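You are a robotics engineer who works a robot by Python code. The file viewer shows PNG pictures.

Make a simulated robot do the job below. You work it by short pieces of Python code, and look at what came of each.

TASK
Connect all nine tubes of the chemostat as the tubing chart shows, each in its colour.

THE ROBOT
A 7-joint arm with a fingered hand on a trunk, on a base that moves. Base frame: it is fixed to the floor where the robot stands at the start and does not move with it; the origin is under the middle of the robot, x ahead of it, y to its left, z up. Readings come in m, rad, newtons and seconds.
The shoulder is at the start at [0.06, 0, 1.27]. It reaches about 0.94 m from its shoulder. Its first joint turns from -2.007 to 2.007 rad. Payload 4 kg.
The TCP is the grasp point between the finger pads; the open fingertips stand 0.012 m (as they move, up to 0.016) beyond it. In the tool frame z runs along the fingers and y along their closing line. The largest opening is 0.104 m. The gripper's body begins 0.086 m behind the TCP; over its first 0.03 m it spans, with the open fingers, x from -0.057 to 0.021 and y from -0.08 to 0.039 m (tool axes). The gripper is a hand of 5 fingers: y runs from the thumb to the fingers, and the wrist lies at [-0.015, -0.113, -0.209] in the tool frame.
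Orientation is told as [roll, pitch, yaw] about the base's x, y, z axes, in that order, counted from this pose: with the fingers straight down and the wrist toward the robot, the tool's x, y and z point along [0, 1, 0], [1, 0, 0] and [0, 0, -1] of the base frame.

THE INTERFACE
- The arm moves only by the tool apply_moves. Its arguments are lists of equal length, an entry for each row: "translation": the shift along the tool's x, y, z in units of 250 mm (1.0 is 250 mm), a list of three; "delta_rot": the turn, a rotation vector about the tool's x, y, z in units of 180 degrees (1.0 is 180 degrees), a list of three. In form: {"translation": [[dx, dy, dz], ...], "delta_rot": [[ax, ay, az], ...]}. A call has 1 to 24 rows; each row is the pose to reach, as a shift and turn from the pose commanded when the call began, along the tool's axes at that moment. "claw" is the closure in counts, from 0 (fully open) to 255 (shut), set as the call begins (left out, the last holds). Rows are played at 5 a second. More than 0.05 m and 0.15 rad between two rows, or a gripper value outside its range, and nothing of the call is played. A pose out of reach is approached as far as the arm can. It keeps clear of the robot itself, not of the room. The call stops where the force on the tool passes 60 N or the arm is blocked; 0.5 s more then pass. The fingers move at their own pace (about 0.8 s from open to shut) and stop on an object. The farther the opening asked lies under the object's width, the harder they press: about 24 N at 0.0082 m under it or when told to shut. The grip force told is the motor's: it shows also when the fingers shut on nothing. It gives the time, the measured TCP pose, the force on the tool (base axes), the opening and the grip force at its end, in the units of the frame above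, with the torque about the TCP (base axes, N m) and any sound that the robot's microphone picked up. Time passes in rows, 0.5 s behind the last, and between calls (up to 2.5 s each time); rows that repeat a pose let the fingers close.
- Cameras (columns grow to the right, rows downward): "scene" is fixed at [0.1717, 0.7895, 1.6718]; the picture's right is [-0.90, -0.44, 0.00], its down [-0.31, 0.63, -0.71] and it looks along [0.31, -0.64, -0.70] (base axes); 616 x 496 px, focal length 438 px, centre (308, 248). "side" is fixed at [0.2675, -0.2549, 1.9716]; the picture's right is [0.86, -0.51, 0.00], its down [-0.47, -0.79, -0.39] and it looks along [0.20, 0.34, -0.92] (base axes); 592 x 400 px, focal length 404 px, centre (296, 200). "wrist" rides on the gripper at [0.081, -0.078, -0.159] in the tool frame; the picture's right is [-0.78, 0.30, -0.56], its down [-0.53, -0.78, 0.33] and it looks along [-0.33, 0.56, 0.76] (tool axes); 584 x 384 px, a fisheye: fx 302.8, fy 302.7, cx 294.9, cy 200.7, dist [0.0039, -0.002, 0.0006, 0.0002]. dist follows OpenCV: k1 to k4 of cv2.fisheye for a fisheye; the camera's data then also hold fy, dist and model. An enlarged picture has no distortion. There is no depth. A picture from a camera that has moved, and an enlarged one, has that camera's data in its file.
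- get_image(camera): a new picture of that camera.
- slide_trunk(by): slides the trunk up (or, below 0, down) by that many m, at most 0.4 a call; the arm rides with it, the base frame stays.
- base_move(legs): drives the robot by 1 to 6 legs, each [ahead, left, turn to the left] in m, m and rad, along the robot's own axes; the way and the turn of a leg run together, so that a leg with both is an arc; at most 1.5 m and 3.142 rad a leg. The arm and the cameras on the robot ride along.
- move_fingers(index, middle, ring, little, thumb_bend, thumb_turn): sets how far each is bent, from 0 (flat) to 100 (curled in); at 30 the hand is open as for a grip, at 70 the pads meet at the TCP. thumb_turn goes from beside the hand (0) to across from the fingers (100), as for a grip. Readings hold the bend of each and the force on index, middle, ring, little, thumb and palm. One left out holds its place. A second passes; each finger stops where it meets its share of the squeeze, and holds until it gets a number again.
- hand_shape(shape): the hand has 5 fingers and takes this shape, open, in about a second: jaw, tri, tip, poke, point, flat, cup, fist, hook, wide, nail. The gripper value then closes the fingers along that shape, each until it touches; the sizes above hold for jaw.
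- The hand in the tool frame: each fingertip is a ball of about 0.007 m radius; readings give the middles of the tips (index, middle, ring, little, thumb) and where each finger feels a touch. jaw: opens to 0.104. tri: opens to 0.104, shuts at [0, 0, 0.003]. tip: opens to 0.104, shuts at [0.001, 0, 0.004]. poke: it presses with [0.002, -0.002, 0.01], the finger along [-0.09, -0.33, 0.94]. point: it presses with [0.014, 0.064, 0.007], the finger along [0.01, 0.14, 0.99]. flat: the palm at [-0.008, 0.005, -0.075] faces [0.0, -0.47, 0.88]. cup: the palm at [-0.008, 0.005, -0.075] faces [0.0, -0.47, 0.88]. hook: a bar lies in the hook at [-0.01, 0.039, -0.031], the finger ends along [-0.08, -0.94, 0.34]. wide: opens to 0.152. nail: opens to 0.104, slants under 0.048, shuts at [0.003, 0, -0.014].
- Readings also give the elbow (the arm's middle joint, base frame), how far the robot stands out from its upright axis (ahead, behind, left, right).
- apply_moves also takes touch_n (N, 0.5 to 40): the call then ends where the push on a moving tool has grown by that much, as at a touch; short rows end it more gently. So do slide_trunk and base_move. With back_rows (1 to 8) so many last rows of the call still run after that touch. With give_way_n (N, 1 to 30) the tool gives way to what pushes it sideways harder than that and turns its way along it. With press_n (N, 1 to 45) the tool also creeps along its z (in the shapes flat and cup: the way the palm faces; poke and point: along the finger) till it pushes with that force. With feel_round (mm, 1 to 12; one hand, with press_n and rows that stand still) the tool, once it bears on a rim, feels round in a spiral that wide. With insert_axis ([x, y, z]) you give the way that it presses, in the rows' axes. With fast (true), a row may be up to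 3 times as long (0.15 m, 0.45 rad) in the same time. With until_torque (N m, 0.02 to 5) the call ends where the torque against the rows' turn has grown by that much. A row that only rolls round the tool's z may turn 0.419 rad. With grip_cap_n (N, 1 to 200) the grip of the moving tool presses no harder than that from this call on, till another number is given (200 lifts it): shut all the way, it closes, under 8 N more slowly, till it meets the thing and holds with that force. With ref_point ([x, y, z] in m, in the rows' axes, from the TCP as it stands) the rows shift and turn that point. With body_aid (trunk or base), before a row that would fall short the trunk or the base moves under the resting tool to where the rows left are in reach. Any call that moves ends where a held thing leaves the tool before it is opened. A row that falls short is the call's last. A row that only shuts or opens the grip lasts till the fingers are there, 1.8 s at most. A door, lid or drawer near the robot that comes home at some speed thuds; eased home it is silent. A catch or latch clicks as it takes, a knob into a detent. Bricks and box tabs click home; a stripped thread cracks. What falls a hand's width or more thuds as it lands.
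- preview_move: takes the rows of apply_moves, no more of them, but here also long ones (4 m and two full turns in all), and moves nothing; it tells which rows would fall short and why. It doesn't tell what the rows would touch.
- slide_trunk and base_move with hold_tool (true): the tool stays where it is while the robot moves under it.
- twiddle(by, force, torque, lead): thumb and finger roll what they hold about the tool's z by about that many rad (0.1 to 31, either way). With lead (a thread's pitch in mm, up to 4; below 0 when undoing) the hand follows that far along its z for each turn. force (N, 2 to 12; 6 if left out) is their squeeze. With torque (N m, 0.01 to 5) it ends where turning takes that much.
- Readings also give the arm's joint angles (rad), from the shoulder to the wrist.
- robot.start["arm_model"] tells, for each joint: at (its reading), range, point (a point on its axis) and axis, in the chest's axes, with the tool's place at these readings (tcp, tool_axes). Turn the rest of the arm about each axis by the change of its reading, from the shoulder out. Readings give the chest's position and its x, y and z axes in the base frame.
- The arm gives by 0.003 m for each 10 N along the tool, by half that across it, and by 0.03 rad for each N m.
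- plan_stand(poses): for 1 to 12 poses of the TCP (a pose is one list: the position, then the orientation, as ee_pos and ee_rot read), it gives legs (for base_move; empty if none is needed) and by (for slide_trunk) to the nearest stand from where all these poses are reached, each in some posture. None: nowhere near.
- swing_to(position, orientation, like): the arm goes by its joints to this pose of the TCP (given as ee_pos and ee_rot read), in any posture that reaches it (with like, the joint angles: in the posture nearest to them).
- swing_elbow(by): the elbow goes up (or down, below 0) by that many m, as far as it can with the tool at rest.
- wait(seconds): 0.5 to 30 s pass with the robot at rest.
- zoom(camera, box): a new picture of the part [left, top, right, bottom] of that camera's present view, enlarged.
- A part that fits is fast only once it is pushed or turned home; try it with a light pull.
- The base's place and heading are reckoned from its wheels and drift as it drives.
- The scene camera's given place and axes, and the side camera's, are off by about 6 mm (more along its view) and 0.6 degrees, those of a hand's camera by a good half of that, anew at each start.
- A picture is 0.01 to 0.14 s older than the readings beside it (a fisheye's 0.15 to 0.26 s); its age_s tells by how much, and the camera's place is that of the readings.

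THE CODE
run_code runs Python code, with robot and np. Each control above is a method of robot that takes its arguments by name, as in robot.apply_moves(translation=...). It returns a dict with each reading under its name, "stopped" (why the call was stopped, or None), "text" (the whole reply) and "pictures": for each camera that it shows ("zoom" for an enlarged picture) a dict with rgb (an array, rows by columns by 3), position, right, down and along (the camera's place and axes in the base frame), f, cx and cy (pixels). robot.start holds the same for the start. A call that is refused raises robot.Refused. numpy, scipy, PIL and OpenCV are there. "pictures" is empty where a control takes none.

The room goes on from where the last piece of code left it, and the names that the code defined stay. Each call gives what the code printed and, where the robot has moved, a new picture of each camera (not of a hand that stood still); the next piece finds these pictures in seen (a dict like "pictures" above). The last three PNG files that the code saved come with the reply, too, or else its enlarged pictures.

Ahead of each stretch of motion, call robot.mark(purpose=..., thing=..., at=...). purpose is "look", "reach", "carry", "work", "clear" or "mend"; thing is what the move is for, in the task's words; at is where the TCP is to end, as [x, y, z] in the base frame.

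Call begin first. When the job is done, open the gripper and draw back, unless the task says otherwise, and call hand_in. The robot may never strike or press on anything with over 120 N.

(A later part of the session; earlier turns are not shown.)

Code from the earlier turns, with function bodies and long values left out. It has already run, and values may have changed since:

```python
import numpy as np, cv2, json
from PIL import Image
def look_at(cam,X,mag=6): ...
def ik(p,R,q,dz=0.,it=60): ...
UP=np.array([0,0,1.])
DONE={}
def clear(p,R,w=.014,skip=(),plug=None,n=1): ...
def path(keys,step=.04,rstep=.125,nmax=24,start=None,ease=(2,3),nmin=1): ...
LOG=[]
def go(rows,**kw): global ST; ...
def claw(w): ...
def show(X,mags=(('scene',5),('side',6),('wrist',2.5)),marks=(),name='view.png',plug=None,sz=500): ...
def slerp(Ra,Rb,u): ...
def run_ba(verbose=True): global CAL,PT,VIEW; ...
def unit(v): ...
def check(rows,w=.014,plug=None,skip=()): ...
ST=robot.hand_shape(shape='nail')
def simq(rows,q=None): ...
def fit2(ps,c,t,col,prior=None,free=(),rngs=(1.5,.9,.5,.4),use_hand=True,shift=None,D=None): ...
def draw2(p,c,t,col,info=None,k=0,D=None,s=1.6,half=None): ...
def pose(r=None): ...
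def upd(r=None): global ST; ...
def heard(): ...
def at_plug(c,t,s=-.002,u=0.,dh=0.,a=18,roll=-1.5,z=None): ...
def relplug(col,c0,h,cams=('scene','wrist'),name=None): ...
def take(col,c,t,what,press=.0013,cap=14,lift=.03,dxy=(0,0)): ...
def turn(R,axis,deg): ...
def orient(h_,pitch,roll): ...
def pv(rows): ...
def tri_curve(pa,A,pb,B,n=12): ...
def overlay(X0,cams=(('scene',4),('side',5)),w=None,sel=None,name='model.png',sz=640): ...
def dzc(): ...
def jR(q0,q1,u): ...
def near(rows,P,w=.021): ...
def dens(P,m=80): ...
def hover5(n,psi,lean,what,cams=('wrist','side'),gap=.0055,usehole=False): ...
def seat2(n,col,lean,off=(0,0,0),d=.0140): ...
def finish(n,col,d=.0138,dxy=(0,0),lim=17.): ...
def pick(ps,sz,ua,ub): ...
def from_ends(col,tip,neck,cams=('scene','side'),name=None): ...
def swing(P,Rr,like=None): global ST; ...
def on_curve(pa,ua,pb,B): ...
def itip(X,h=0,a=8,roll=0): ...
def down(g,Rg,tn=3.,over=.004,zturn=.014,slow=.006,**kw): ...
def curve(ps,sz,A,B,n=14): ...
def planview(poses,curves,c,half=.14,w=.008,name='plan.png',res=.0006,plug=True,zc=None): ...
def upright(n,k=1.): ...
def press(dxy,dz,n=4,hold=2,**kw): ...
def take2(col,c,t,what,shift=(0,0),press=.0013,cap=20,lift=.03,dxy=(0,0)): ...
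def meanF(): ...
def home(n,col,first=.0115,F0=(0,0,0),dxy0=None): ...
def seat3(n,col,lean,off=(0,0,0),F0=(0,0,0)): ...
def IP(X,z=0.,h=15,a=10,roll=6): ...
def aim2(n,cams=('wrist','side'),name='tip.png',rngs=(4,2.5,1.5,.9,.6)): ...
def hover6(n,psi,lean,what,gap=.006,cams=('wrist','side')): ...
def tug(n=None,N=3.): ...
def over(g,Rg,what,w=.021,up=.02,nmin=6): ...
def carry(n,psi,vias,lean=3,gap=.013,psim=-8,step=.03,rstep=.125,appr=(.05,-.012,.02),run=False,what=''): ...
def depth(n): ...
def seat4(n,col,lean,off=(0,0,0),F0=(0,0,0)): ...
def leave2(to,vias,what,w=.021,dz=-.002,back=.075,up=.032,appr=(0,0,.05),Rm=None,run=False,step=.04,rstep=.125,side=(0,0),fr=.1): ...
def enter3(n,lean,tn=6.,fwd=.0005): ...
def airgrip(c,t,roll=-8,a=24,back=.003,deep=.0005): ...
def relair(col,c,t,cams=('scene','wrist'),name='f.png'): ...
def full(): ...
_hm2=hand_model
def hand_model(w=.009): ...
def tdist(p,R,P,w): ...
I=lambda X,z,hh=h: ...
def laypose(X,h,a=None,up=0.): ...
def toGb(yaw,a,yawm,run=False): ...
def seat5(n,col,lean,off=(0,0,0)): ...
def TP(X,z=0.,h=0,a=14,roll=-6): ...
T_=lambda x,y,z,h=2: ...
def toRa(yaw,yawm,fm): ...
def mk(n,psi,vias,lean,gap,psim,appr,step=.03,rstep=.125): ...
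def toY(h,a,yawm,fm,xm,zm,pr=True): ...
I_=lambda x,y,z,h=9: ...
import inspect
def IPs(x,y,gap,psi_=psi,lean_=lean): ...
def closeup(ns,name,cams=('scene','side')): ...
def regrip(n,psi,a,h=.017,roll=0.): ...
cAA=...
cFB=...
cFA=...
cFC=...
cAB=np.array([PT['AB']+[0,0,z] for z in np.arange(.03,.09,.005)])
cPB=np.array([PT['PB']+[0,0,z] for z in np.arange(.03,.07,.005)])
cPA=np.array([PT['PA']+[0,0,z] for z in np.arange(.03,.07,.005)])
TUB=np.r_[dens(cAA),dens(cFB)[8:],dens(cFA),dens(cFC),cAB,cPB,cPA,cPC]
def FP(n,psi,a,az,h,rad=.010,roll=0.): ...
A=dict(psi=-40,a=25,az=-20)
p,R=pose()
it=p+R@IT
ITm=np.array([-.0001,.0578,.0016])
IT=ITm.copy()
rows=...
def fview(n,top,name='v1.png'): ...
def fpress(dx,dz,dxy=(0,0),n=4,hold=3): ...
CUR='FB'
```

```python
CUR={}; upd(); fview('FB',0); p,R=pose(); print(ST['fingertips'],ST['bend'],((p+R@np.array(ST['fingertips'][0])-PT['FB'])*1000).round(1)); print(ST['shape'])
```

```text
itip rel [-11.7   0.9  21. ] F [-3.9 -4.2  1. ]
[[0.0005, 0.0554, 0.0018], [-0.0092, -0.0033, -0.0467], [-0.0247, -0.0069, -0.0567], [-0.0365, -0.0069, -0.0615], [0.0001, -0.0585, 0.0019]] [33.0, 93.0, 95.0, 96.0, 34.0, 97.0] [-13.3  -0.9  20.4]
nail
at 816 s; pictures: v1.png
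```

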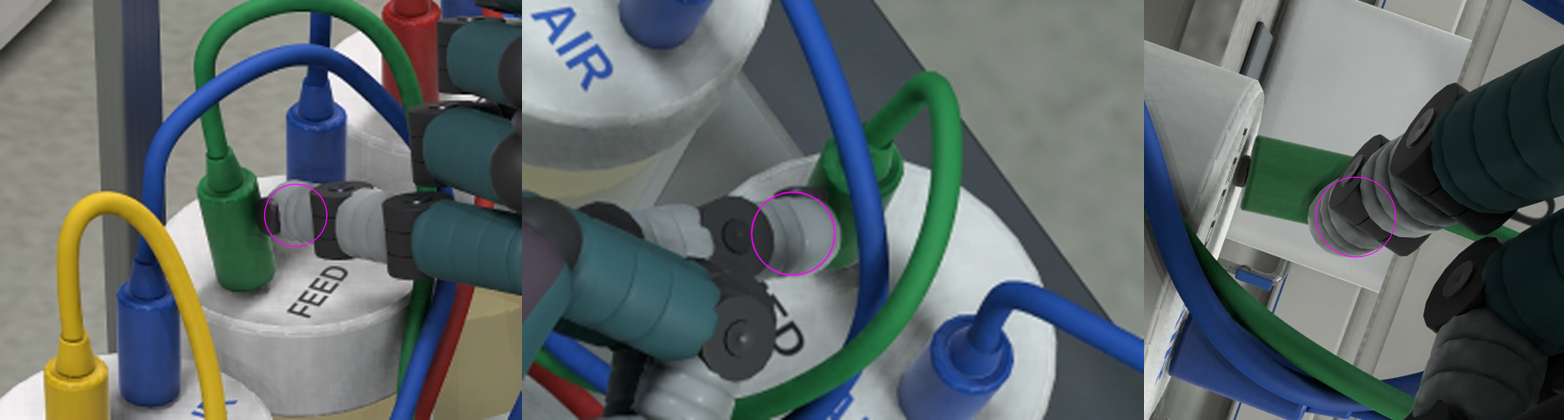

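```python
import os,glob
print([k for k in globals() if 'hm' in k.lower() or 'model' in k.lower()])
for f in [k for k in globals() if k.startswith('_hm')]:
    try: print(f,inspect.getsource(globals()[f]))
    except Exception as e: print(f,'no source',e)
for k,r in enumerate(LOG[:34]): print(k,round(r['time'],1),r.get('shape'),round(r['width'],4),r['fingertips'],r['bend'],np.round(r['ee_pos'],3))
fs=sorted(glob.glob('*.png'),key=os.path.getmtime); print(os.getcwd(),len(fs),fs[:60])
```

```text
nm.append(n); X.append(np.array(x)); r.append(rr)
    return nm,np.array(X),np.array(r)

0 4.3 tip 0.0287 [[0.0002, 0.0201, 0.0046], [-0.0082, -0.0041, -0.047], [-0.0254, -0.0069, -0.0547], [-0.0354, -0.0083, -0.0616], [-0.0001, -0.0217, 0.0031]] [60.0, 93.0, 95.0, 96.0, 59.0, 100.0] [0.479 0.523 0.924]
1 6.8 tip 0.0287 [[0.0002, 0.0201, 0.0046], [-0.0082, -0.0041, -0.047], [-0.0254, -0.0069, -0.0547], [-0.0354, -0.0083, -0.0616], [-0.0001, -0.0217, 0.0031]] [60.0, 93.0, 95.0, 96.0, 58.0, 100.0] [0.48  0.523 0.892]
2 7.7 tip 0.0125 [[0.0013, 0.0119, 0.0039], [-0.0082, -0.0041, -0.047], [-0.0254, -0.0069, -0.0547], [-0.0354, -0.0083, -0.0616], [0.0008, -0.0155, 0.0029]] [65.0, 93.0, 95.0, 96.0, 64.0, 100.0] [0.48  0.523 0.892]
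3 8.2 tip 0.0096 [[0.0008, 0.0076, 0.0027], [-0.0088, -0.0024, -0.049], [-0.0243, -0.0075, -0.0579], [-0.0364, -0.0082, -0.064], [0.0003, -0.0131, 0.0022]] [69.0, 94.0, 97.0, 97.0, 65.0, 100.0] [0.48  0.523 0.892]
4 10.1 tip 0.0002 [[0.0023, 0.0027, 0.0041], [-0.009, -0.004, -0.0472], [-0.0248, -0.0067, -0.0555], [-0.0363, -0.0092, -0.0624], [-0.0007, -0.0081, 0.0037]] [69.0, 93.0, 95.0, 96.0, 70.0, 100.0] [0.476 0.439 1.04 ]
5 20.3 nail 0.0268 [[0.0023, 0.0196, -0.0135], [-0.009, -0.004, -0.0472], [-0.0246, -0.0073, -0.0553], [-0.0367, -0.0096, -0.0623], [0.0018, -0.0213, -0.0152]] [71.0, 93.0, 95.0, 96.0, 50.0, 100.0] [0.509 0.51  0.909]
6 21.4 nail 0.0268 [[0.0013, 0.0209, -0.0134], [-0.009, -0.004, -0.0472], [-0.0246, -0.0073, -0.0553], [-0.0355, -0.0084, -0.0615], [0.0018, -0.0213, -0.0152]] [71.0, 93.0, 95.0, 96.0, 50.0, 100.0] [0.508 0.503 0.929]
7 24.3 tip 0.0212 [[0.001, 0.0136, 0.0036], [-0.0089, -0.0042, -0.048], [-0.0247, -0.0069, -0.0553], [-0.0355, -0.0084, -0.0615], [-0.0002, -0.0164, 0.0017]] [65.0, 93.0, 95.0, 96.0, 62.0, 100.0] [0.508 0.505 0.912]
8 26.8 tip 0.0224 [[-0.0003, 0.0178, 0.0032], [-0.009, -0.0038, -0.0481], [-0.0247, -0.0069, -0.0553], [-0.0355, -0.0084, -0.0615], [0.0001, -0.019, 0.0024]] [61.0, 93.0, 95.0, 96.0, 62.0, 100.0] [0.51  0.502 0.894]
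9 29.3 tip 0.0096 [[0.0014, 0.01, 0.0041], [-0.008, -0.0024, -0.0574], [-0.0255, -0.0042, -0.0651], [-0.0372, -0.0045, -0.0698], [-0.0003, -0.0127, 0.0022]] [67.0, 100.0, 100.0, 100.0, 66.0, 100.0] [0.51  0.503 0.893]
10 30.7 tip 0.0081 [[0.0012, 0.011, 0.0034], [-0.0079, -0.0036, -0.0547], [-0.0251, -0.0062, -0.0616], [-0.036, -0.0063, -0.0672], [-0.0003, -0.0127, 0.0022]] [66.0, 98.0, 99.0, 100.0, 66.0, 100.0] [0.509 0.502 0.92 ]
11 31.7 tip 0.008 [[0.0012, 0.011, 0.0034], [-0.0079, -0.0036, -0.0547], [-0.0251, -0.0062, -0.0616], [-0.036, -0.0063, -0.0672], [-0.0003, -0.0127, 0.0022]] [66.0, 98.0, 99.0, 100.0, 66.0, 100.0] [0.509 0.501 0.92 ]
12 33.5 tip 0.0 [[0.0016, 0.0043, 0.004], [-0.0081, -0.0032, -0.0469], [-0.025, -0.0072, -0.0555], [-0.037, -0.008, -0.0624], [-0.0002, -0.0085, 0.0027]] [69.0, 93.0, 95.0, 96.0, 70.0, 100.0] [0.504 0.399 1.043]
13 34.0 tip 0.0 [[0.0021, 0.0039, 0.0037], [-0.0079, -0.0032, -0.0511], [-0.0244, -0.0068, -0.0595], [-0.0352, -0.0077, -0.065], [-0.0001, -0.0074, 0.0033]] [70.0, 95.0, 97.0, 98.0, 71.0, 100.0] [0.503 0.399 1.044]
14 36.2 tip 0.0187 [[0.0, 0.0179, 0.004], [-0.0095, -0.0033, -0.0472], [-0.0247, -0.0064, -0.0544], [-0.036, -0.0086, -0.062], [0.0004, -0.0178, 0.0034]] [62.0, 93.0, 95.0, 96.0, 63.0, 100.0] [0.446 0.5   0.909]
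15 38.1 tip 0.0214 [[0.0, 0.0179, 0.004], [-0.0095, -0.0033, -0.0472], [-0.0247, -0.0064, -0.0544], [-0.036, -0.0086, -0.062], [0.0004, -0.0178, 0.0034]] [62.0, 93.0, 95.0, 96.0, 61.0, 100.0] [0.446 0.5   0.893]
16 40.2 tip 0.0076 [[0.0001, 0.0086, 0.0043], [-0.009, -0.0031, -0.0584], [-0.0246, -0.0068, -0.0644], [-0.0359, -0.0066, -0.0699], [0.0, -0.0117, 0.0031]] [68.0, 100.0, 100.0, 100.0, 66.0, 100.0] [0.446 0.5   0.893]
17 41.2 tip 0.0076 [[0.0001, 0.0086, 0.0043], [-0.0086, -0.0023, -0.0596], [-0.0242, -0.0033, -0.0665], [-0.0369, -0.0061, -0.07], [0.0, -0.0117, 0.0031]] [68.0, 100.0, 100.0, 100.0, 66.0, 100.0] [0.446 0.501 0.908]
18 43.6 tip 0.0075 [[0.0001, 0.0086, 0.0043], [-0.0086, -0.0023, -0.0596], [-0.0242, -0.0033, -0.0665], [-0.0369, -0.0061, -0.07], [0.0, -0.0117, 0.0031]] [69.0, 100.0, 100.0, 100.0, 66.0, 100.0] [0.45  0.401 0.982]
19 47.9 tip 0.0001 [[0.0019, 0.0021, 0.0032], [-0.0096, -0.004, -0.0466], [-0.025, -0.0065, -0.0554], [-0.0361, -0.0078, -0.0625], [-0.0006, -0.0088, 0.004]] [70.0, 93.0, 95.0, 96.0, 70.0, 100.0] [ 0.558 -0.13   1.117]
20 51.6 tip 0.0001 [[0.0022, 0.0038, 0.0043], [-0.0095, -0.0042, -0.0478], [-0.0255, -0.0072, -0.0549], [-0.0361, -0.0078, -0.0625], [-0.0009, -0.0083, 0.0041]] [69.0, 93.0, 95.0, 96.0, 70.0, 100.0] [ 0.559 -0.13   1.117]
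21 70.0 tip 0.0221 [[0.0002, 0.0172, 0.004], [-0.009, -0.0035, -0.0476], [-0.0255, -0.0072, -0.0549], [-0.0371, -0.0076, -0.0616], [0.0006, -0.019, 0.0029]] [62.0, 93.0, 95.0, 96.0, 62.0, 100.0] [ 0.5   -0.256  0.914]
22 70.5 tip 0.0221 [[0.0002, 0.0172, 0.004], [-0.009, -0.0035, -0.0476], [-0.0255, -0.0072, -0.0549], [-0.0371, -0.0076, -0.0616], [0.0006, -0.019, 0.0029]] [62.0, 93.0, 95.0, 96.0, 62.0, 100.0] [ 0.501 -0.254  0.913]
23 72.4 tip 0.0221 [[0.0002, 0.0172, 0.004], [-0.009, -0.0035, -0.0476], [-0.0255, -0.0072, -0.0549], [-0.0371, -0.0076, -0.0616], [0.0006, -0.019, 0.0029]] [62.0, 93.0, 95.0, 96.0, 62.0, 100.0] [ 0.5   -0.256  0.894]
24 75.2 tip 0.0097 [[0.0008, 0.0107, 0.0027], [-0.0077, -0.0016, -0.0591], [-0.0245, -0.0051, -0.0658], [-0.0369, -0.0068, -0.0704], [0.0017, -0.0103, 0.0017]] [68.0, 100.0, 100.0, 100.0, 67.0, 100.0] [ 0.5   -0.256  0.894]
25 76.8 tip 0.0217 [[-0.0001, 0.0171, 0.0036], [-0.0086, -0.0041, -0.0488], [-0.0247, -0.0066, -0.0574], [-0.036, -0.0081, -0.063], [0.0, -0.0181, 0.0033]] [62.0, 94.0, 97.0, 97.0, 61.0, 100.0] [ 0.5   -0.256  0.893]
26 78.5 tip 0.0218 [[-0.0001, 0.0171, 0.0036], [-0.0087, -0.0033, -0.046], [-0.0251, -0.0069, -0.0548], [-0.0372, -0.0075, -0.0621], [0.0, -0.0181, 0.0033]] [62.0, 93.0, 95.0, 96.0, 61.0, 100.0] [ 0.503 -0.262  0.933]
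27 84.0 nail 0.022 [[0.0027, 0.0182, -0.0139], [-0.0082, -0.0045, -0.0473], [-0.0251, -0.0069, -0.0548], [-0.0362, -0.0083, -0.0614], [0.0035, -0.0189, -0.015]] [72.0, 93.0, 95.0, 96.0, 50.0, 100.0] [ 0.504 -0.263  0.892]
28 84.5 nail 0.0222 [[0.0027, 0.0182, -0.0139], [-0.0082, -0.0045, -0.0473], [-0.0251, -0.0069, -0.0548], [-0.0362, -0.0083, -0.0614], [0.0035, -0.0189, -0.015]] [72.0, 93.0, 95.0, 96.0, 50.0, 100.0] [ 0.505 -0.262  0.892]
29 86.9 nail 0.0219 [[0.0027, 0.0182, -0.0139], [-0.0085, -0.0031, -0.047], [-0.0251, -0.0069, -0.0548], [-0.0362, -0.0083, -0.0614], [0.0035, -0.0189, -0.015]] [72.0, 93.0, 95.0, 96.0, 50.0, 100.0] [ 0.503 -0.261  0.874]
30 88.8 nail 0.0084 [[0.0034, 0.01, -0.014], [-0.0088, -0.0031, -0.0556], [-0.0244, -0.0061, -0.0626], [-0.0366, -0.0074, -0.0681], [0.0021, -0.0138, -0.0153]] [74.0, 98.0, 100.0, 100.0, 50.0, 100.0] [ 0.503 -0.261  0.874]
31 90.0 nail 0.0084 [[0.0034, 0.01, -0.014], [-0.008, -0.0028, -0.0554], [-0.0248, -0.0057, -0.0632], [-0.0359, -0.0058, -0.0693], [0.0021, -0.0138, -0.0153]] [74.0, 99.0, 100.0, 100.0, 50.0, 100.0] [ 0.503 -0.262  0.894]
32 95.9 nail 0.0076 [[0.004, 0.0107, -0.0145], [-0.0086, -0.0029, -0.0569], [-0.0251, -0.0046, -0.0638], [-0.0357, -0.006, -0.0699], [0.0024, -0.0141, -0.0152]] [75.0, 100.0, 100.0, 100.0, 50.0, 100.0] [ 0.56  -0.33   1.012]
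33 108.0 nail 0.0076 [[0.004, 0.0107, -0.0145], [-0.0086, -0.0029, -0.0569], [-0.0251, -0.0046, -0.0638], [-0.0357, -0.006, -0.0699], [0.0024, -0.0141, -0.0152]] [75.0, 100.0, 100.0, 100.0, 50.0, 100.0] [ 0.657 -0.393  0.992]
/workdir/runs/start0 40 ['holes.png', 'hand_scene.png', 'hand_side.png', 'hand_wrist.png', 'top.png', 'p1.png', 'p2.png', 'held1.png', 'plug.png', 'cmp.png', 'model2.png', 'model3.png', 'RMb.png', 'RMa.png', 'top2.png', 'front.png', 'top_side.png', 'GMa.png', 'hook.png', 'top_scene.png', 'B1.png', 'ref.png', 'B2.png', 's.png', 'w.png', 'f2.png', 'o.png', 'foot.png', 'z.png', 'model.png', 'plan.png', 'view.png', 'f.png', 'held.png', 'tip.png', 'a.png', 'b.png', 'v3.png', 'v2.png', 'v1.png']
at 816 s; pictures: none, as the robot has not moved
```

View /workdir/runs/start0/hand_wrist.png

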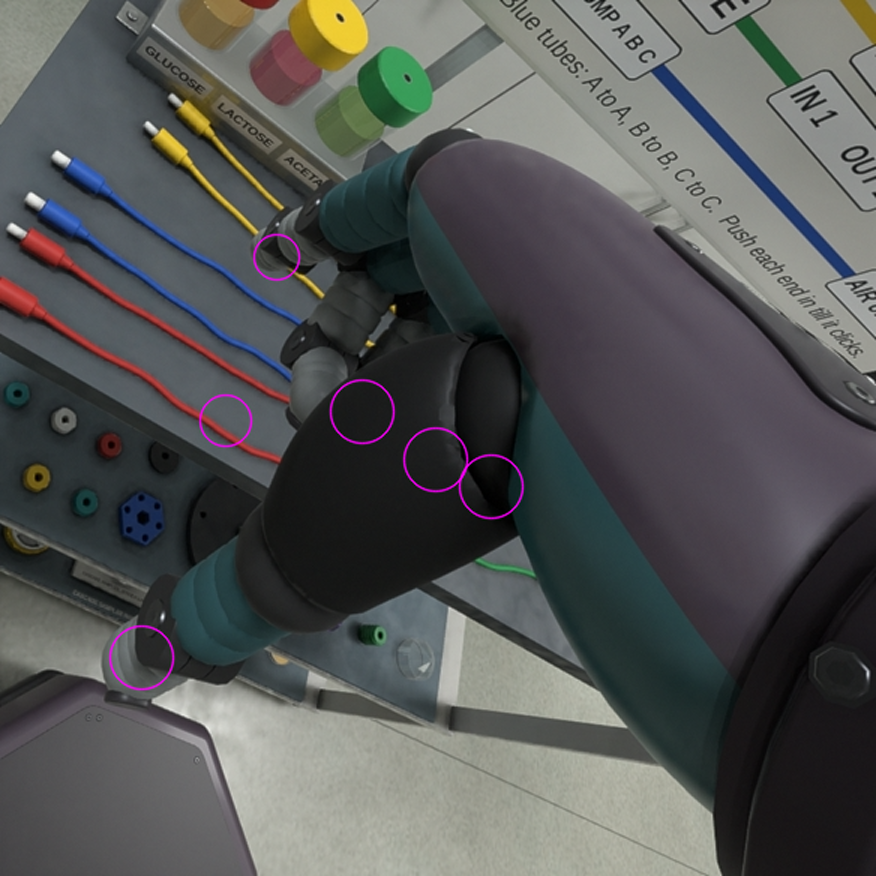

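View /workdir/runs/start0/hand_scene.png

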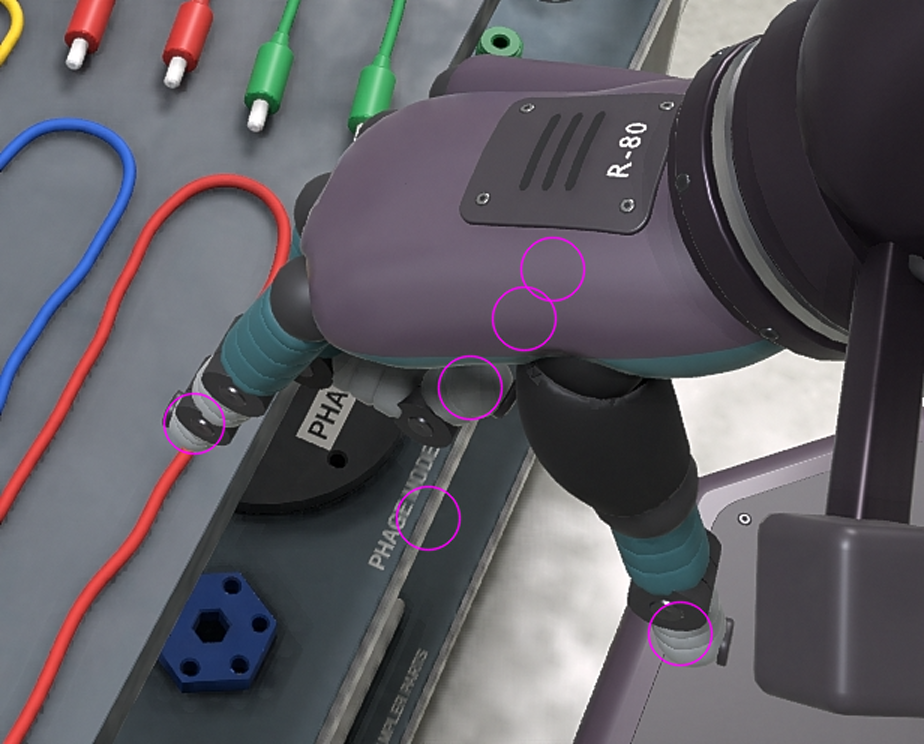

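View /workdir/runs/start0/p1.png

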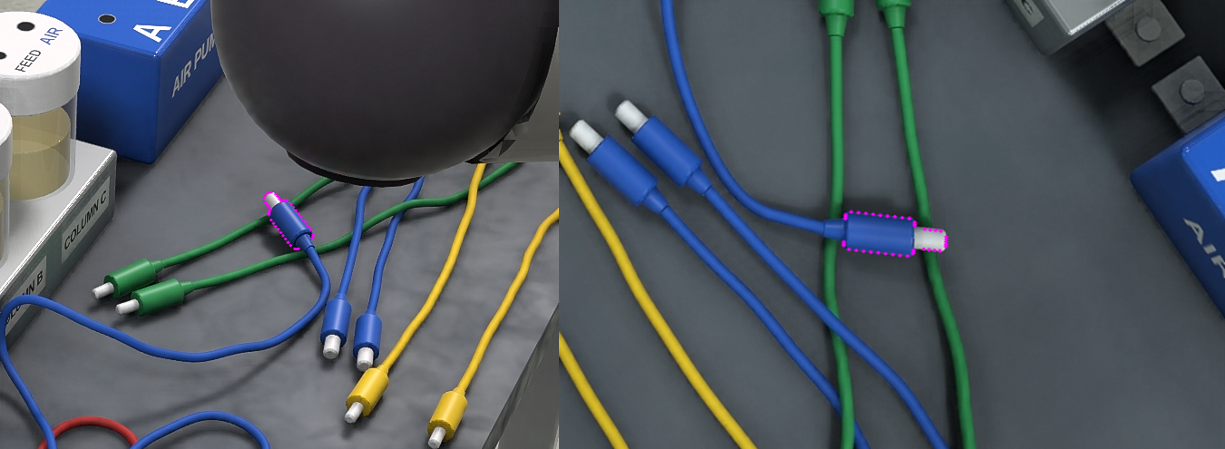

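```python
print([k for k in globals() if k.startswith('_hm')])
nm,X,r=hand_model(.009)
for a_,b_,c_ in zip(nm,X,r): print(a_,(b_*1000).round(0),round(c_*1000,1),end=' | ')
```

```text
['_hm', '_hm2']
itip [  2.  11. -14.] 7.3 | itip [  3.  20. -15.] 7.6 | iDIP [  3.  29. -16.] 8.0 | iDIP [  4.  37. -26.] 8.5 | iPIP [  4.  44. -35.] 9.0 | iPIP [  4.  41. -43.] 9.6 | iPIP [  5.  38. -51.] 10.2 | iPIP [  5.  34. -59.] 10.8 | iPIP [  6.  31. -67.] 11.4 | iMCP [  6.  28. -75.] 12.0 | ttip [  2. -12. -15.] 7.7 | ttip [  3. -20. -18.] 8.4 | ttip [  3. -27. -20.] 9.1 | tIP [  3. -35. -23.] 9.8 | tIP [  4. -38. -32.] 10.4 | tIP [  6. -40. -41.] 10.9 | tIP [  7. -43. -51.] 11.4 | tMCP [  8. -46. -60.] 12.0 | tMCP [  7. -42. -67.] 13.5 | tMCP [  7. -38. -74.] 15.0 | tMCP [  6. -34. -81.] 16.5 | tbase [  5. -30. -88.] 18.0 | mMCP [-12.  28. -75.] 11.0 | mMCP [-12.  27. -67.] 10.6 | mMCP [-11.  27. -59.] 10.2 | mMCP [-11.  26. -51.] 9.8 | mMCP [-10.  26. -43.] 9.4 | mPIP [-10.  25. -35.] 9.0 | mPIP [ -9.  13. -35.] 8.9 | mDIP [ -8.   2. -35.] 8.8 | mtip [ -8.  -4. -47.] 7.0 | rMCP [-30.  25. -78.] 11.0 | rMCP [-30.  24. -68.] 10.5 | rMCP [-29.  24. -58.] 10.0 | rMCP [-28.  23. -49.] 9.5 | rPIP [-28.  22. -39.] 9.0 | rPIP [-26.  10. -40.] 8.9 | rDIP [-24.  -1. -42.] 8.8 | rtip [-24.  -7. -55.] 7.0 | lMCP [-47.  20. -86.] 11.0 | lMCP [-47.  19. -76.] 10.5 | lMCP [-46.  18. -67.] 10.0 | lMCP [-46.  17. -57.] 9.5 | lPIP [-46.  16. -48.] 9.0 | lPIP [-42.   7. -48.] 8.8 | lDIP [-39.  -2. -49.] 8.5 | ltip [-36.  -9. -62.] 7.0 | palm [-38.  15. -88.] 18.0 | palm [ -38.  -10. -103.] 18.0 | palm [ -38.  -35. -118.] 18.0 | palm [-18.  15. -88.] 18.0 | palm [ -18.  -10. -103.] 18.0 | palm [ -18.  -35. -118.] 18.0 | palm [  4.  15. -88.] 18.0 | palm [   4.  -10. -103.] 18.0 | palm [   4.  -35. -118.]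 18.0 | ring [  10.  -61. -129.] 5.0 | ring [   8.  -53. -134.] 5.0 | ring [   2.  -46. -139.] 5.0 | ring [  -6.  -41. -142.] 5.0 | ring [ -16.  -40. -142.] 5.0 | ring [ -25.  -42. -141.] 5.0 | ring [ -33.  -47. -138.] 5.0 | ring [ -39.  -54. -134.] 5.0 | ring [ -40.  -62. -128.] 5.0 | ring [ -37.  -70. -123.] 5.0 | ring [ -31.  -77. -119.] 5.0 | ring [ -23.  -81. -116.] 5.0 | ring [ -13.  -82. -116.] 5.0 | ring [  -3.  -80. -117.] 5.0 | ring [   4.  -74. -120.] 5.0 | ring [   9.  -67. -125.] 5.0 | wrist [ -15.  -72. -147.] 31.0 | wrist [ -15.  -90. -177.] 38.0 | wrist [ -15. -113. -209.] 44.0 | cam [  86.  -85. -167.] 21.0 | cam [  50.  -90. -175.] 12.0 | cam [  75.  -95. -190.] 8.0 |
at 816 s; pictures: none, as the robot has not moved
```

```python
_hm_nail=hand_model
def tip_model(w):
    nm,X,r=_hm2(.009); k=[i for i,n in enumerate(nm) if n[0] not in 'it']; nm=[nm[i] for i in k]; X=list(X[k]); r=list(r[k]); o=w*500
    for names,P,rs in((('itip','iDIP','iPIP','iMCP'),[(1,6.5+o,4),(2,19+.8*o,-10),(4,29+.5*o,-32),(6,28,-75)],(7.2,8,9,12)),(('ttip','tIP','tMCP','tbase'),[(0,-7.7-o,2.5),(2,-22-.8*o,-18),(6,-33-.4*o,-56),(5,-30,-88)],(7.7,9.8,12,18))):
        P=np.array(P)/1000.
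        for j in range(3):
            for u in np.linspace(0,1,4,endpoint=False): nm.append(names[j+(u>.5)]); X.append(P[j]+(P[j+1]-P[j])*u); r.append((rs[j]+(rs[j+1]-rs[j])*u)/1000)
        nm.append(names[3]); X.append(P[3]); r.append(rs[3]/1000)
    return nm,np.array(X),np.array(r)
MODE='nail'
def hand_model(w=.009): return tip_model(w) if MODE=='tip' and w<.06 else _hm_nail(w)
TPAD=np.array([.0005,-.0008,.0033])
def TG(n,psi,a,h,roll=0.,back=0.):
    Rr=regrip(n,psi,a,0,roll)[1]; return PT[n]+UP*h-Rr@TPAD-Rr[:,2]*back,Rr
MODE='tip'
TUB2=np.r_[dens(cAA),dens(cFB)[6:],dens(cFA),dens(cFC),cAB,cPB,cPA]
for n in('FB','PC'):
 for h,w in((.0325,.014),(.021,.020)):
  print(n,h,w)
  for a in (10,20,30,40):
    out=[]
    for psi in range(-60,25,10):
        P=TG(n,psi,a,h); c_=clear(*P,w,skip=('plug'+n,'neck'+n)); q,e=ik(*P,np.array([-.5,1.0,-.7,1.8,-.8,-1.5,-.6]),dz=-.1); td=tdist(*P,TUB2,w)
        out.append('%d:%d(%s)/%d%s%s'%(psi,c_[0]*1000,c_[1][-2:],td[0],td[1][:2],'' if e<.001 else '!'))
    print(' a',a,' '.join(out))
```

```text
FB 0.0325 0.014
 a 10 -60:-5(AA)/-12mM -50:-8(AA)/-9iP -40:-6(AA)/-6iP -30:0(AA)/0tI -20:5(AA)/-4tI -10:4(AB)/-10tI 0:2(AB)/-10tI 10:0(AB)/-7tI 20:-4(AB)/-3tI
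 a 20 -60:-4(AA)/-7mP -50:-7(AA)/-11iP -40:-6(AA)/-7iP -30:0(AA)/-1tI -20:6(AB)/-6tI -10:4(AB)/-10tI 0:2(AB)/-9tI 10:0(AB)/-8tI 20:-4(AB)/-4tI
 a 30 -60:1(AA)/-9mP -50:-3(AA)/-7iP -40:-3(AA)/-8iP -30:0(AA)/-3tI -20:6(AB)/-7tI -10:5(AB)/-9tI 0:3(AB)/-9tI 10:0(AB)/-7tI 20:-4(AB)/-4tI
 a 40 -60:7(AA)/-5mP -50:3(AA)/-6mP -40:1(AA)/-9iP -30:2(AA)/-5tI -20:6(AB)/-10tI -10:5(AB)/-9tI 0:2(AB)/-10tI 10:-1(AB)/-8tI 20:-5(AB)/-5tI
FB 0.021 0.02
 a 10 -60:-10(AA)/-7mM -50:-12(AA)/-10iM -40:-11(AA)/-5iP -30:-4(AA)/0tI -20:1(AA)/-4tI -10:1(AB)/-10tI 0:-1(AB)/-10tI 10:-5(AB)/-3tI 20:-9(AB)/-2tI
 a 20 -60:-4(AA)/-11mM -50:-7(AA)/-9iM -40:-8(AA)/-6iP -30:-4(AA)/0iP -20:1(AA)/-5tI -10:0(AB)/-8tI 0:-2(AB)/-9tI 10:-5(AB)/-5tI 20:-10(AB)/-4tI
 a 30 -60:-4(AA)/-8iM -50:-9(AA)/-8iM -40:-8(AA)/-9iP -30:-2(AA)/-2iP -20:1(AA)/-6tI -10:0(AB)/-10tI 0:-2(AB)/-8tI 10:-6(AB)/-6tI 20:-9(AB)/-6tI
 a 40 -60:0(AA)/-7iM -50:-4(AA)/-7iP -40:-7(AA)/-10iP -30:-2(AA)/-4mP -20:2(AB)/-8tI -10:0(AB)/-9tI 0:-3(AB)/-10tI 10:-6(AB)/-7tI 20:-8(AB)/-7tI
PC 0.0325 0.014
 a 10 -60:-4(PA)/-7rP -50:-6(PB)/-6mP -40:-9(PB)/-9iD -30:-4(PB)/-4iD -20:0(PB)/1iD -10:2(PB)/5iD 0:5(PB)/9iD 10:9(PB)/14iD 20:12(PB)/17it!
 a 20 -60:0(PA)/-5mP -50:-6(PB)/-10mP -40:-9(PB)/-8iD -30:-5(PB)/-4iD -20:0(PB)/1iD -10:3(PB)/5iD 0:6(PB)/9iD 10:10(PB)/13iD 20:12(PB)/17it!
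 a 30 -60:2(PB)/-6mM -50:-4(PB)/-9mP -40:-7(PB)/-10iP -30:-5(PB)/-5iD -20:0(PB)/0iD -10:4(PB)/5iD 0:7(PB)/9iD 10:10(PB)/13iD 20:12(PB)/16it!
 a 40 -60:5(PB)/-3mM -50:0(PB)/-10mM -40:-3(PB)/-10iP -30:-3(PB)/-6iD -20:0(PB)/0iD -10:3(PB)/4iD 0:7(PB)/8iD 10:10(PB)/12iD 20:12(PB)/16it!
PC 0.021 0.02
 a 10 -60:-8(PA)/-8rP -50:-8(PB)/-6mP -40:-13(PB)/-4iD -30:-10(PB)/-2iD -20:-5(PB)/2iD -10:-1(PB)/5iD 0:3(PB)/9iD 10:6(PB)/13it 20:9(PB)/16it!
 a 20 -60:-5(PB)/-6rM -50:-8(PB)/-9mP -40:-9(PB)/-7iD -30:-9(PB)/-5iD -20:-5(PB)/0iD -10:-1(PB)/4iD 0:2(PB)/8iD 10:6(PB)/13iD 20:9(PB)/16it!
 a 30 -60:0(PB)/-6rM -50:-4(PB)/-9rM -40:-8(PB)/-8iP -30:-7(PB)/-7iD -20:-6(PB)/-2iD -10:-2(PB)/3iD 0:2(PB)/7iD 10:6(PB)/12iD 20:9(PB)/16it!
 a 40 -60:2(PB)/-5mM -50:-2(PB)/-9mM -40:-9(PB)/-8iP -30:-8(PB)/-8iD -20:-4(PB)/-2iD -10:-2(PB)/2iD 0:1(PB)/6iD 10:6(PB)/11iD 20:9(PB)/15it!
at 816 s; pictures: none, as the robot has not moved
```

```python
p,R=pose(); B=dict(psi=-23,a=13)
stg=TG('FB',h=.037,back=.075,**B); m=(np.array([.556,-.098,1.052]),slerp(R,stg[1],.55))
d=np.array([np.cos(np.radians(-20)),np.sin(np.radians(-20)),0])
r1=path([(p-d*.014+[0,0,.002],R),(p-d*.035+[0,.008,.018],slerp(R,stg[1],.2)),m],step=.018,rstep=.08,ease=(2,1))
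pre=TG('FB',h=.0355,back=.030,**B)
r2=path([(stg[0]+[-.004,0,0],stg[1]),(TG('FB',h=.036,back=.055,**B)),pre],start=m,step=.011,rstep=.06,ease=(1,2)); r2+=[r2[-1]]
MODE='nail'; print([ (int(clear(*r,.104)[0]*1000),tdist(*r,TUB,.104)[0]) for r in r1])
MODE='tip'; print([ (int(clear(*r,.104)[0]*1000),tdist(*r,TUB,.104)[0],int(clear(*r,.014)[0]*1000),tdist(*r,TUB,.014)[0]) for r in r2])
qs,e=simq(r1+r2); print(qs[::3].round(2),e)
```

```text
[(1, 21), (11, 22), (26, 24), (38, 33), (42, 35), (44, 35)]
[(44, 32, 56, 38), (45, 28, 57, 41), (41, 25, 55, 42), (34, 23, 51, 40), (24, 15, 41, 34), (15, 6, 33, 27), (8, -2, 26, 21), (5, -4, 22, 15), (5, -5, 19, 11), (5, -5, 19, 11)]
[[-0.42  0.89 -0.86  2.14 -0.41 -1.09 -0.55]
 [-0.46  0.84 -0.89  2.25 -0.43 -1.23 -0.63]
 [-0.45  0.85 -0.88  2.28 -0.45 -1.37 -0.7 ]
 [-0.44  0.89 -0.85  2.23 -0.46 -1.46 -0.77]
 [-0.39  0.93 -0.82  2.13 -0.46 -1.43 -0.75]
 [-0.37  0.95 -0.81  2.09 -0.46 -1.41 -0.74]] 9.763638724956794e-05
at 816 s; pictures: none, as the robot has not moved
```

```python
robot.mark(purpose='mend',thing='press the green tube end fully home in FEED B',at=TG('FB',h=.032,**B)[0].tolist())
MODE='nail'
if check(r1,w=.104):
    go(r1)
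    ST=robot.hand_shape(shape='tip'); LOG.append({k:v for k,v in ST.items() if k!='pictures'}); MODE='tip'; print(ST['shape'],ST['fingertips'])
    if check(r2,w=.014): go(r2,claw=claw(.014))
def mview(X,w,name='v1.png',mags=(('scene',9),('side',9),('wrist',3)),sz=440):
    p,R=pose(); nm,Xm,r=hand_model(w); k=[i for i,n in enumerate(nm) if n[0] in 'it'][0:26:2]
    return show(X,mags=mags,marks=[(p+R@Xm[i],r[i]) for i in k],sz=sz,name=name)
mview(PT['FB']+[-.025,.01,.035],.014); print(ST['fingertips'])
```

```text
rows 6 steps [0.015 0.068] least 0 (0.0017, 'plugFB', 'itip') end (0.0448, 'colA', 'itip') forearm (0.19, 'table') qend [-0.45  0.85 -0.89  2.28 -0.45 -1.35 -0.69] ik 0.0001
   ['every row is in reach']
t 818.1 stop None pos [0.5567, -0.0958, 1.0531] F [0.3, 0.7, 0.5] T [-0.03, 0.01, -0.01] w 0.0985 grip 0.1 ff [0.0, 0.0, 0.0, 0.0, 0.0, 0.0]
  q [-0.457, 0.846, -0.887, 2.286, -0.443, -1.358, -0.696] elbow [0.2955, 0.1164, 1.4103] trunk [-0.756, 0.234] tips [0.0006, 0.058, 0.0015] [0.0001, -0.0585, 0.0019]
  > joints allow a turn about the tool's z of: [6.283, -3.316]
  > stops so far: 1
  off [0.927  2.146  1.2202] [-0.12 -0.35  0.15]
tip [[0.0006, 0.058, 0.0015], [-0.0092, -0.0033, -0.0467], [-0.0247, -0.0069, -0.0567], [-0.0365, -0.0069, -0.0615], [0.0001, -0.0585, 0.0019]]
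rows 10 steps [0.011 0.047] least 8 (0.0197, 'neckAA', 'iDIP') end (0.0197, 'neckAA', 'iDIP') forearm (0.169, 'table') qend [-0.37  0.95 -0.81  2.09 -0.46 -1.42 -0.74] ik 0.0001
   ['every row is in reach']
t 821.4 stop None pos [0.6151, -0.0804, 1.047] F [0.6, 0.1, -0.5] T [-0.01, 0.02, -0.02] w 0.0129 grip 0.1 ff [0.0, 0.0, 0.0, 0.0, 0.0, 0.1]
  q [-0.391, 0.962, -0.834, 2.096, -0.454, -1.428, -0.723] elbow [0.3239, 0.1074, 1.3787] trunk [-0.756, 0.234] tips [0.001, 0.0125, 0.0037] [0.0002, -0.0156, 0.0031]
  > joints allow a turn about the tool's z of: [5.934, -2.967]
  > stops so far: 1
  off [-0.9169  1.072  -0.9449] [-0.08  0.03  0.1 ]
[[0.001, 0.0125, 0.0037], [-0.0076, -0.0046, -0.0466], [-0.0249, -0.0073, -0.0548], [-0.0359, -0.0077, -0.0619], [0.0002, -0.0156, 0.0031]]
at 821 s; pictures: scene, wrist, side, v1.png
```

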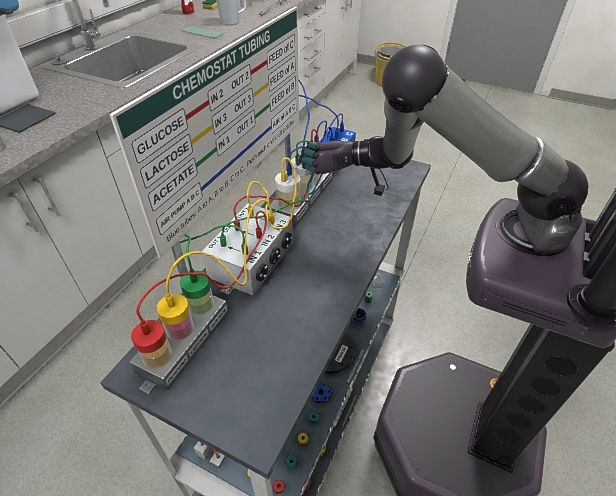

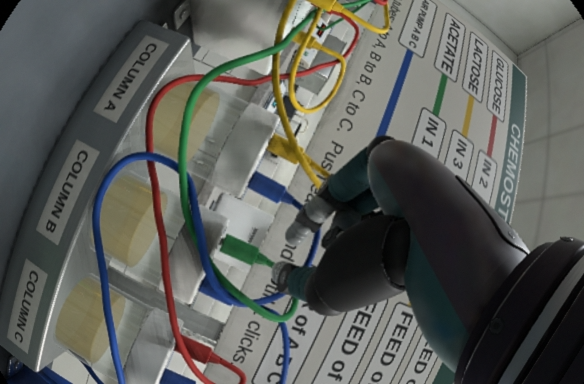

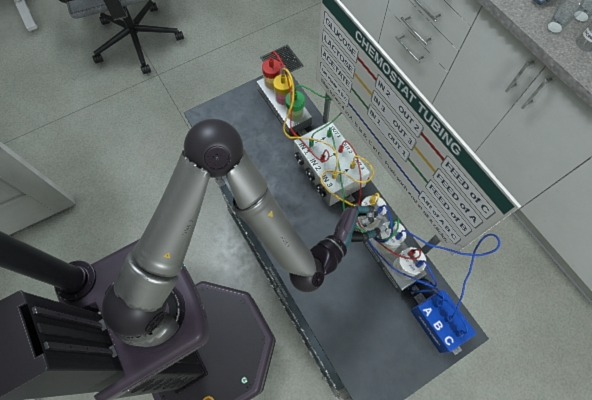

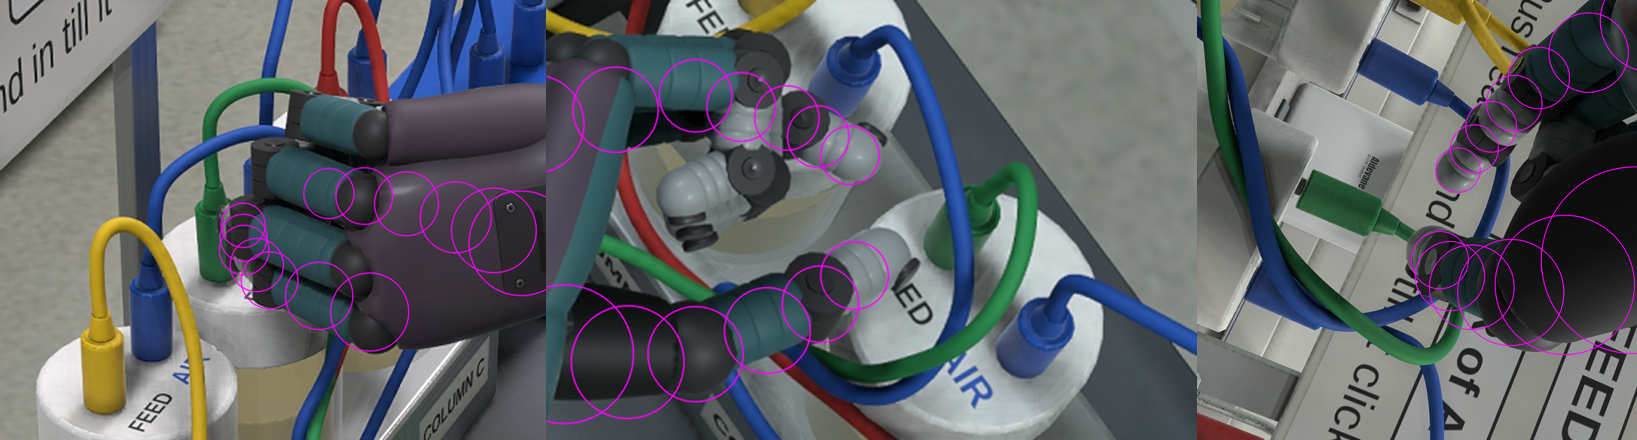

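```python
def seatfit(n,cams=('scene','side','wrist'),name=None,tilt=.12):
    c0=PT[n]+[0,0,.0145]; pz=[look_at(k,c0,6 if k!='wrist' else 5) for k in cams]
    def pri(c,t): 
        piv=c+.018*t; return np.r_[(piv-PT[n])[:2]/.0005,t[:2]/tilt]
    c,t,i=fit2(pz,c0,-UP,DONE[n],prior=pri,use_hand=True,shift=[1. if k=='wrist' else .1 for k in cams],rngs=(4,3,2,1.2,.8))
    print(n,'centre',((c-PT[n])*1000).round(1),'tilt of top',np.degrees(-t[:2]).round(1),'out by',round((c-PT[n])[2]*1000-12.8,1),i['inl'],i['n'],[sum(len(x) for x in e[0]) for e in i['E']])
    if name: Image.fromarray(np.hstack([draw2(q,c,t,DONE[n],None,k,s=400/q['rgb'].shape[0])[:398] for k,q in enumerate(pz)])).save(name)
    return c,t
c,t=seatfit('FB',name='v2.png')
```

```text
FB centre [ 0.9  0.5 14.4] tilt of top [1.3 1.1] out by 1.6 106 128 [29, 29, 70]
at 821 s; pictures: v2.png
```

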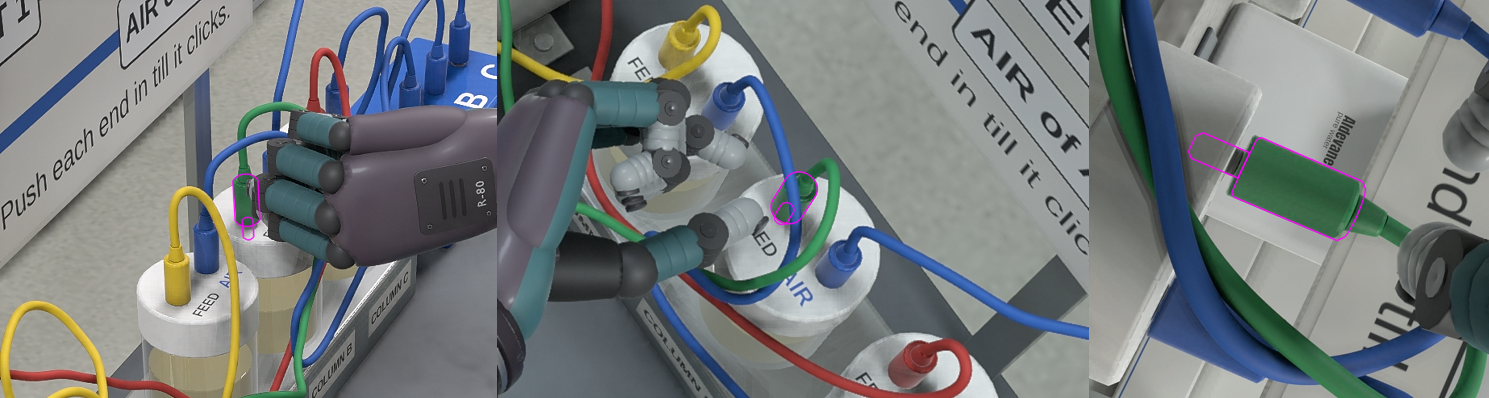

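```python
TPAD=np.array([.0006,-.0014,.0034]); o=np.array([.0008,.0005,0])
rows=[(TG('FB',h=.0352,back=b,**B)[0]+o,TG('FB',h=.0352,**B)[1]) for b in(.026,.020,.014,.009,.005,.002,0,-.0008,-.0008)]
robot.mark(purpose='mend',thing='press the green tube end fully home in FEED B',at=TG('FB',h=.032,**B)[0].tolist())
go(rows,touch_n=3.5)
def pview(n,name='v1.png'):
    p,R=pose(); T=[p+R@np.array(ST['fingertips'][k]) for k in(0,4)]; print('tips rel',[((x-PT[n])*1000).round(1) for x in T],'mid',(((T[0]+T[1])/2-PT[n])*1000).round(1),'F',np.round(ST['contact_force'],1))
    return show(PT[n]+[0,0,.022],mags=(('side',12),('wrist',4.5)),marks=[(x,.007) for x in T],sz=520,name=name)
pview('FB')
```

```text
t 823.5 stop None pos [0.6453, -0.0916, 1.0411] F [-0.3, -0.3, -0.4] T [-0.01, 0.0, 0.0] w 0.013 grip 0.2 ff [0.0, 0.0, 0.0, 0.0, 0.0, 0.0]
  q [-0.356, 1.014, -0.829, 1.988, -0.45, -1.393, -0.681] elbow [0.3387, 0.1022, 1.3606] trunk [-0.756, 0.234] tips [0.0013, 0.0141, 0.0037] [0.0002, -0.0156, 0.0031]
  > joints allow a turn about the tool's z of: [5.934, -2.793]
  > stops so far: 1
  off [0.4937 0.6015 0.1734] [-0.07 -0.    0.12]
tips rel [array([ 8. , 15.1, 34.5]), array([ -3.9, -12.1,  35.7])] mid [ 2.   1.5 35.1] F [-0.3 -0.3 -0.4]
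at 823 s; pictures: scene, wrist, side, v1.png
```

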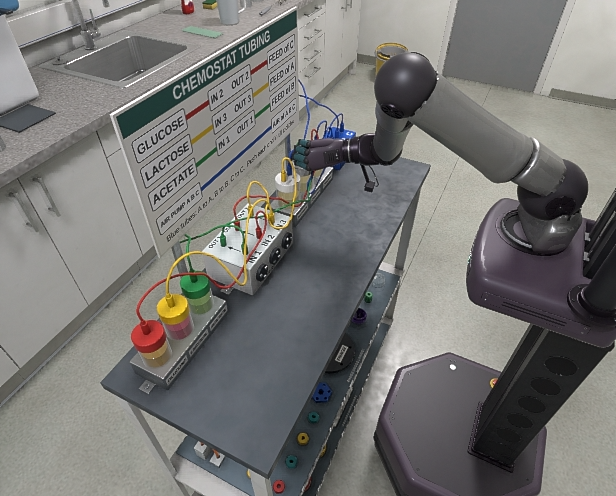

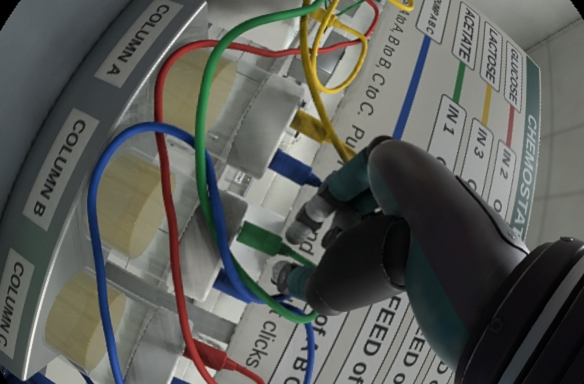

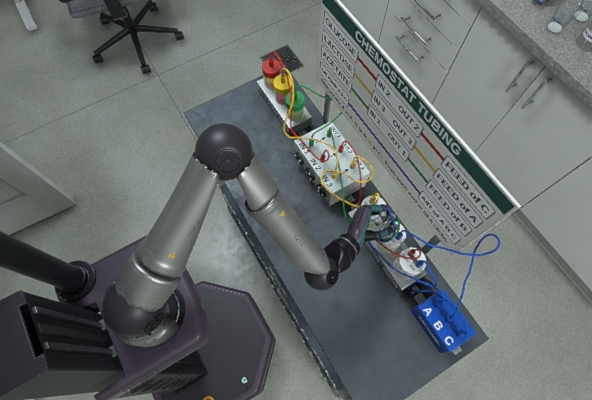

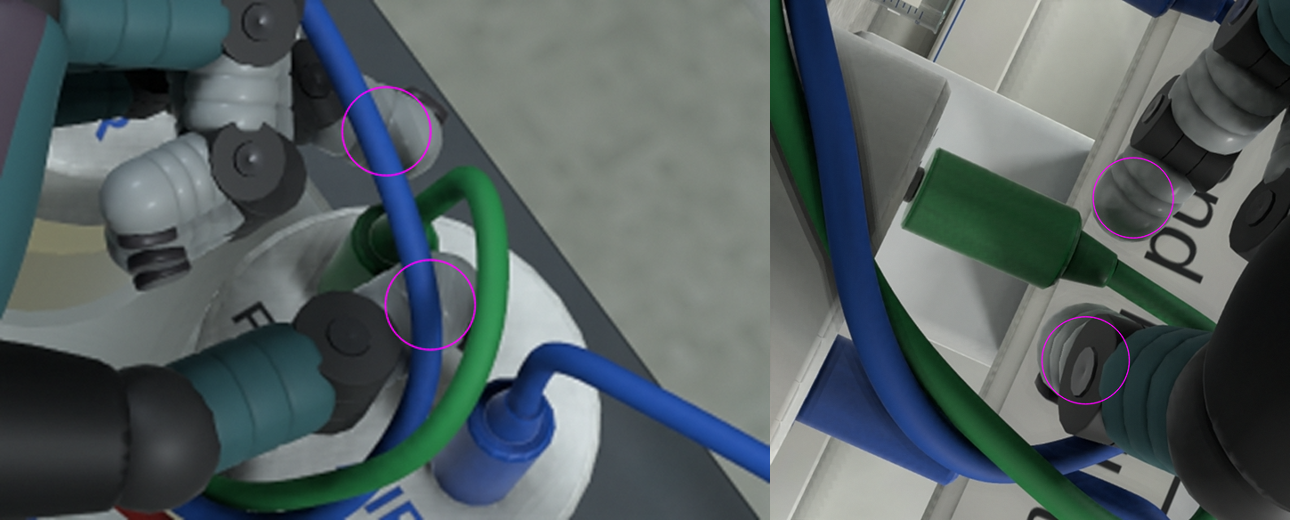

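```python
p,R=pose(); zh=unit(np.r_[R[:2,2],0]); q=p-zh*.0012-R[:,1]*.0006+[0,0,-.0008]
go([(q,R)]*5,claw=255,grip_cap_n=16); pview('FB')
```

```text
t 825.0 stop None pos [0.6434, -0.0934, 1.0398] F [-0.2, 0.1, 2.6] T [0.04, 0.02, 0.02] w 0.0 grip 15.9 ff [13.1, 0.1, 0.1, 0.0, 11.2, 0.0]
  q [-0.353, 1.016, -0.829, 1.99, -0.45, -1.398, -0.682] elbow [0.3387, 0.1022, 1.3606] trunk [-0.756, 0.234] tips [0.0025, 0.0079, 0.0046] [-0.0002, -0.007, 0.0032]
  > mean force: [-0.53, 0.01, 1.66]
  > touch: [[0.0021, 0.0038, 0.0038], -, -, -, [0.0008, -0.0013, 0.0041]]
  > joints allow a turn about the tool's z of: [5.934, -2.793]
  > stops so far: 1
  off [-0.1599 -1.5972 -0.2433] [ 0.02 -0.08 -0.04]
tips rel [array([ 4.7,  7.7, 32.5]), array([-1.8, -5.7, 35.5])] mid [ 1.5  1.  34. ] F [-0.2  0.1  2.6]
at 825 s; pictures: scene, wrist, side, v1.png
```

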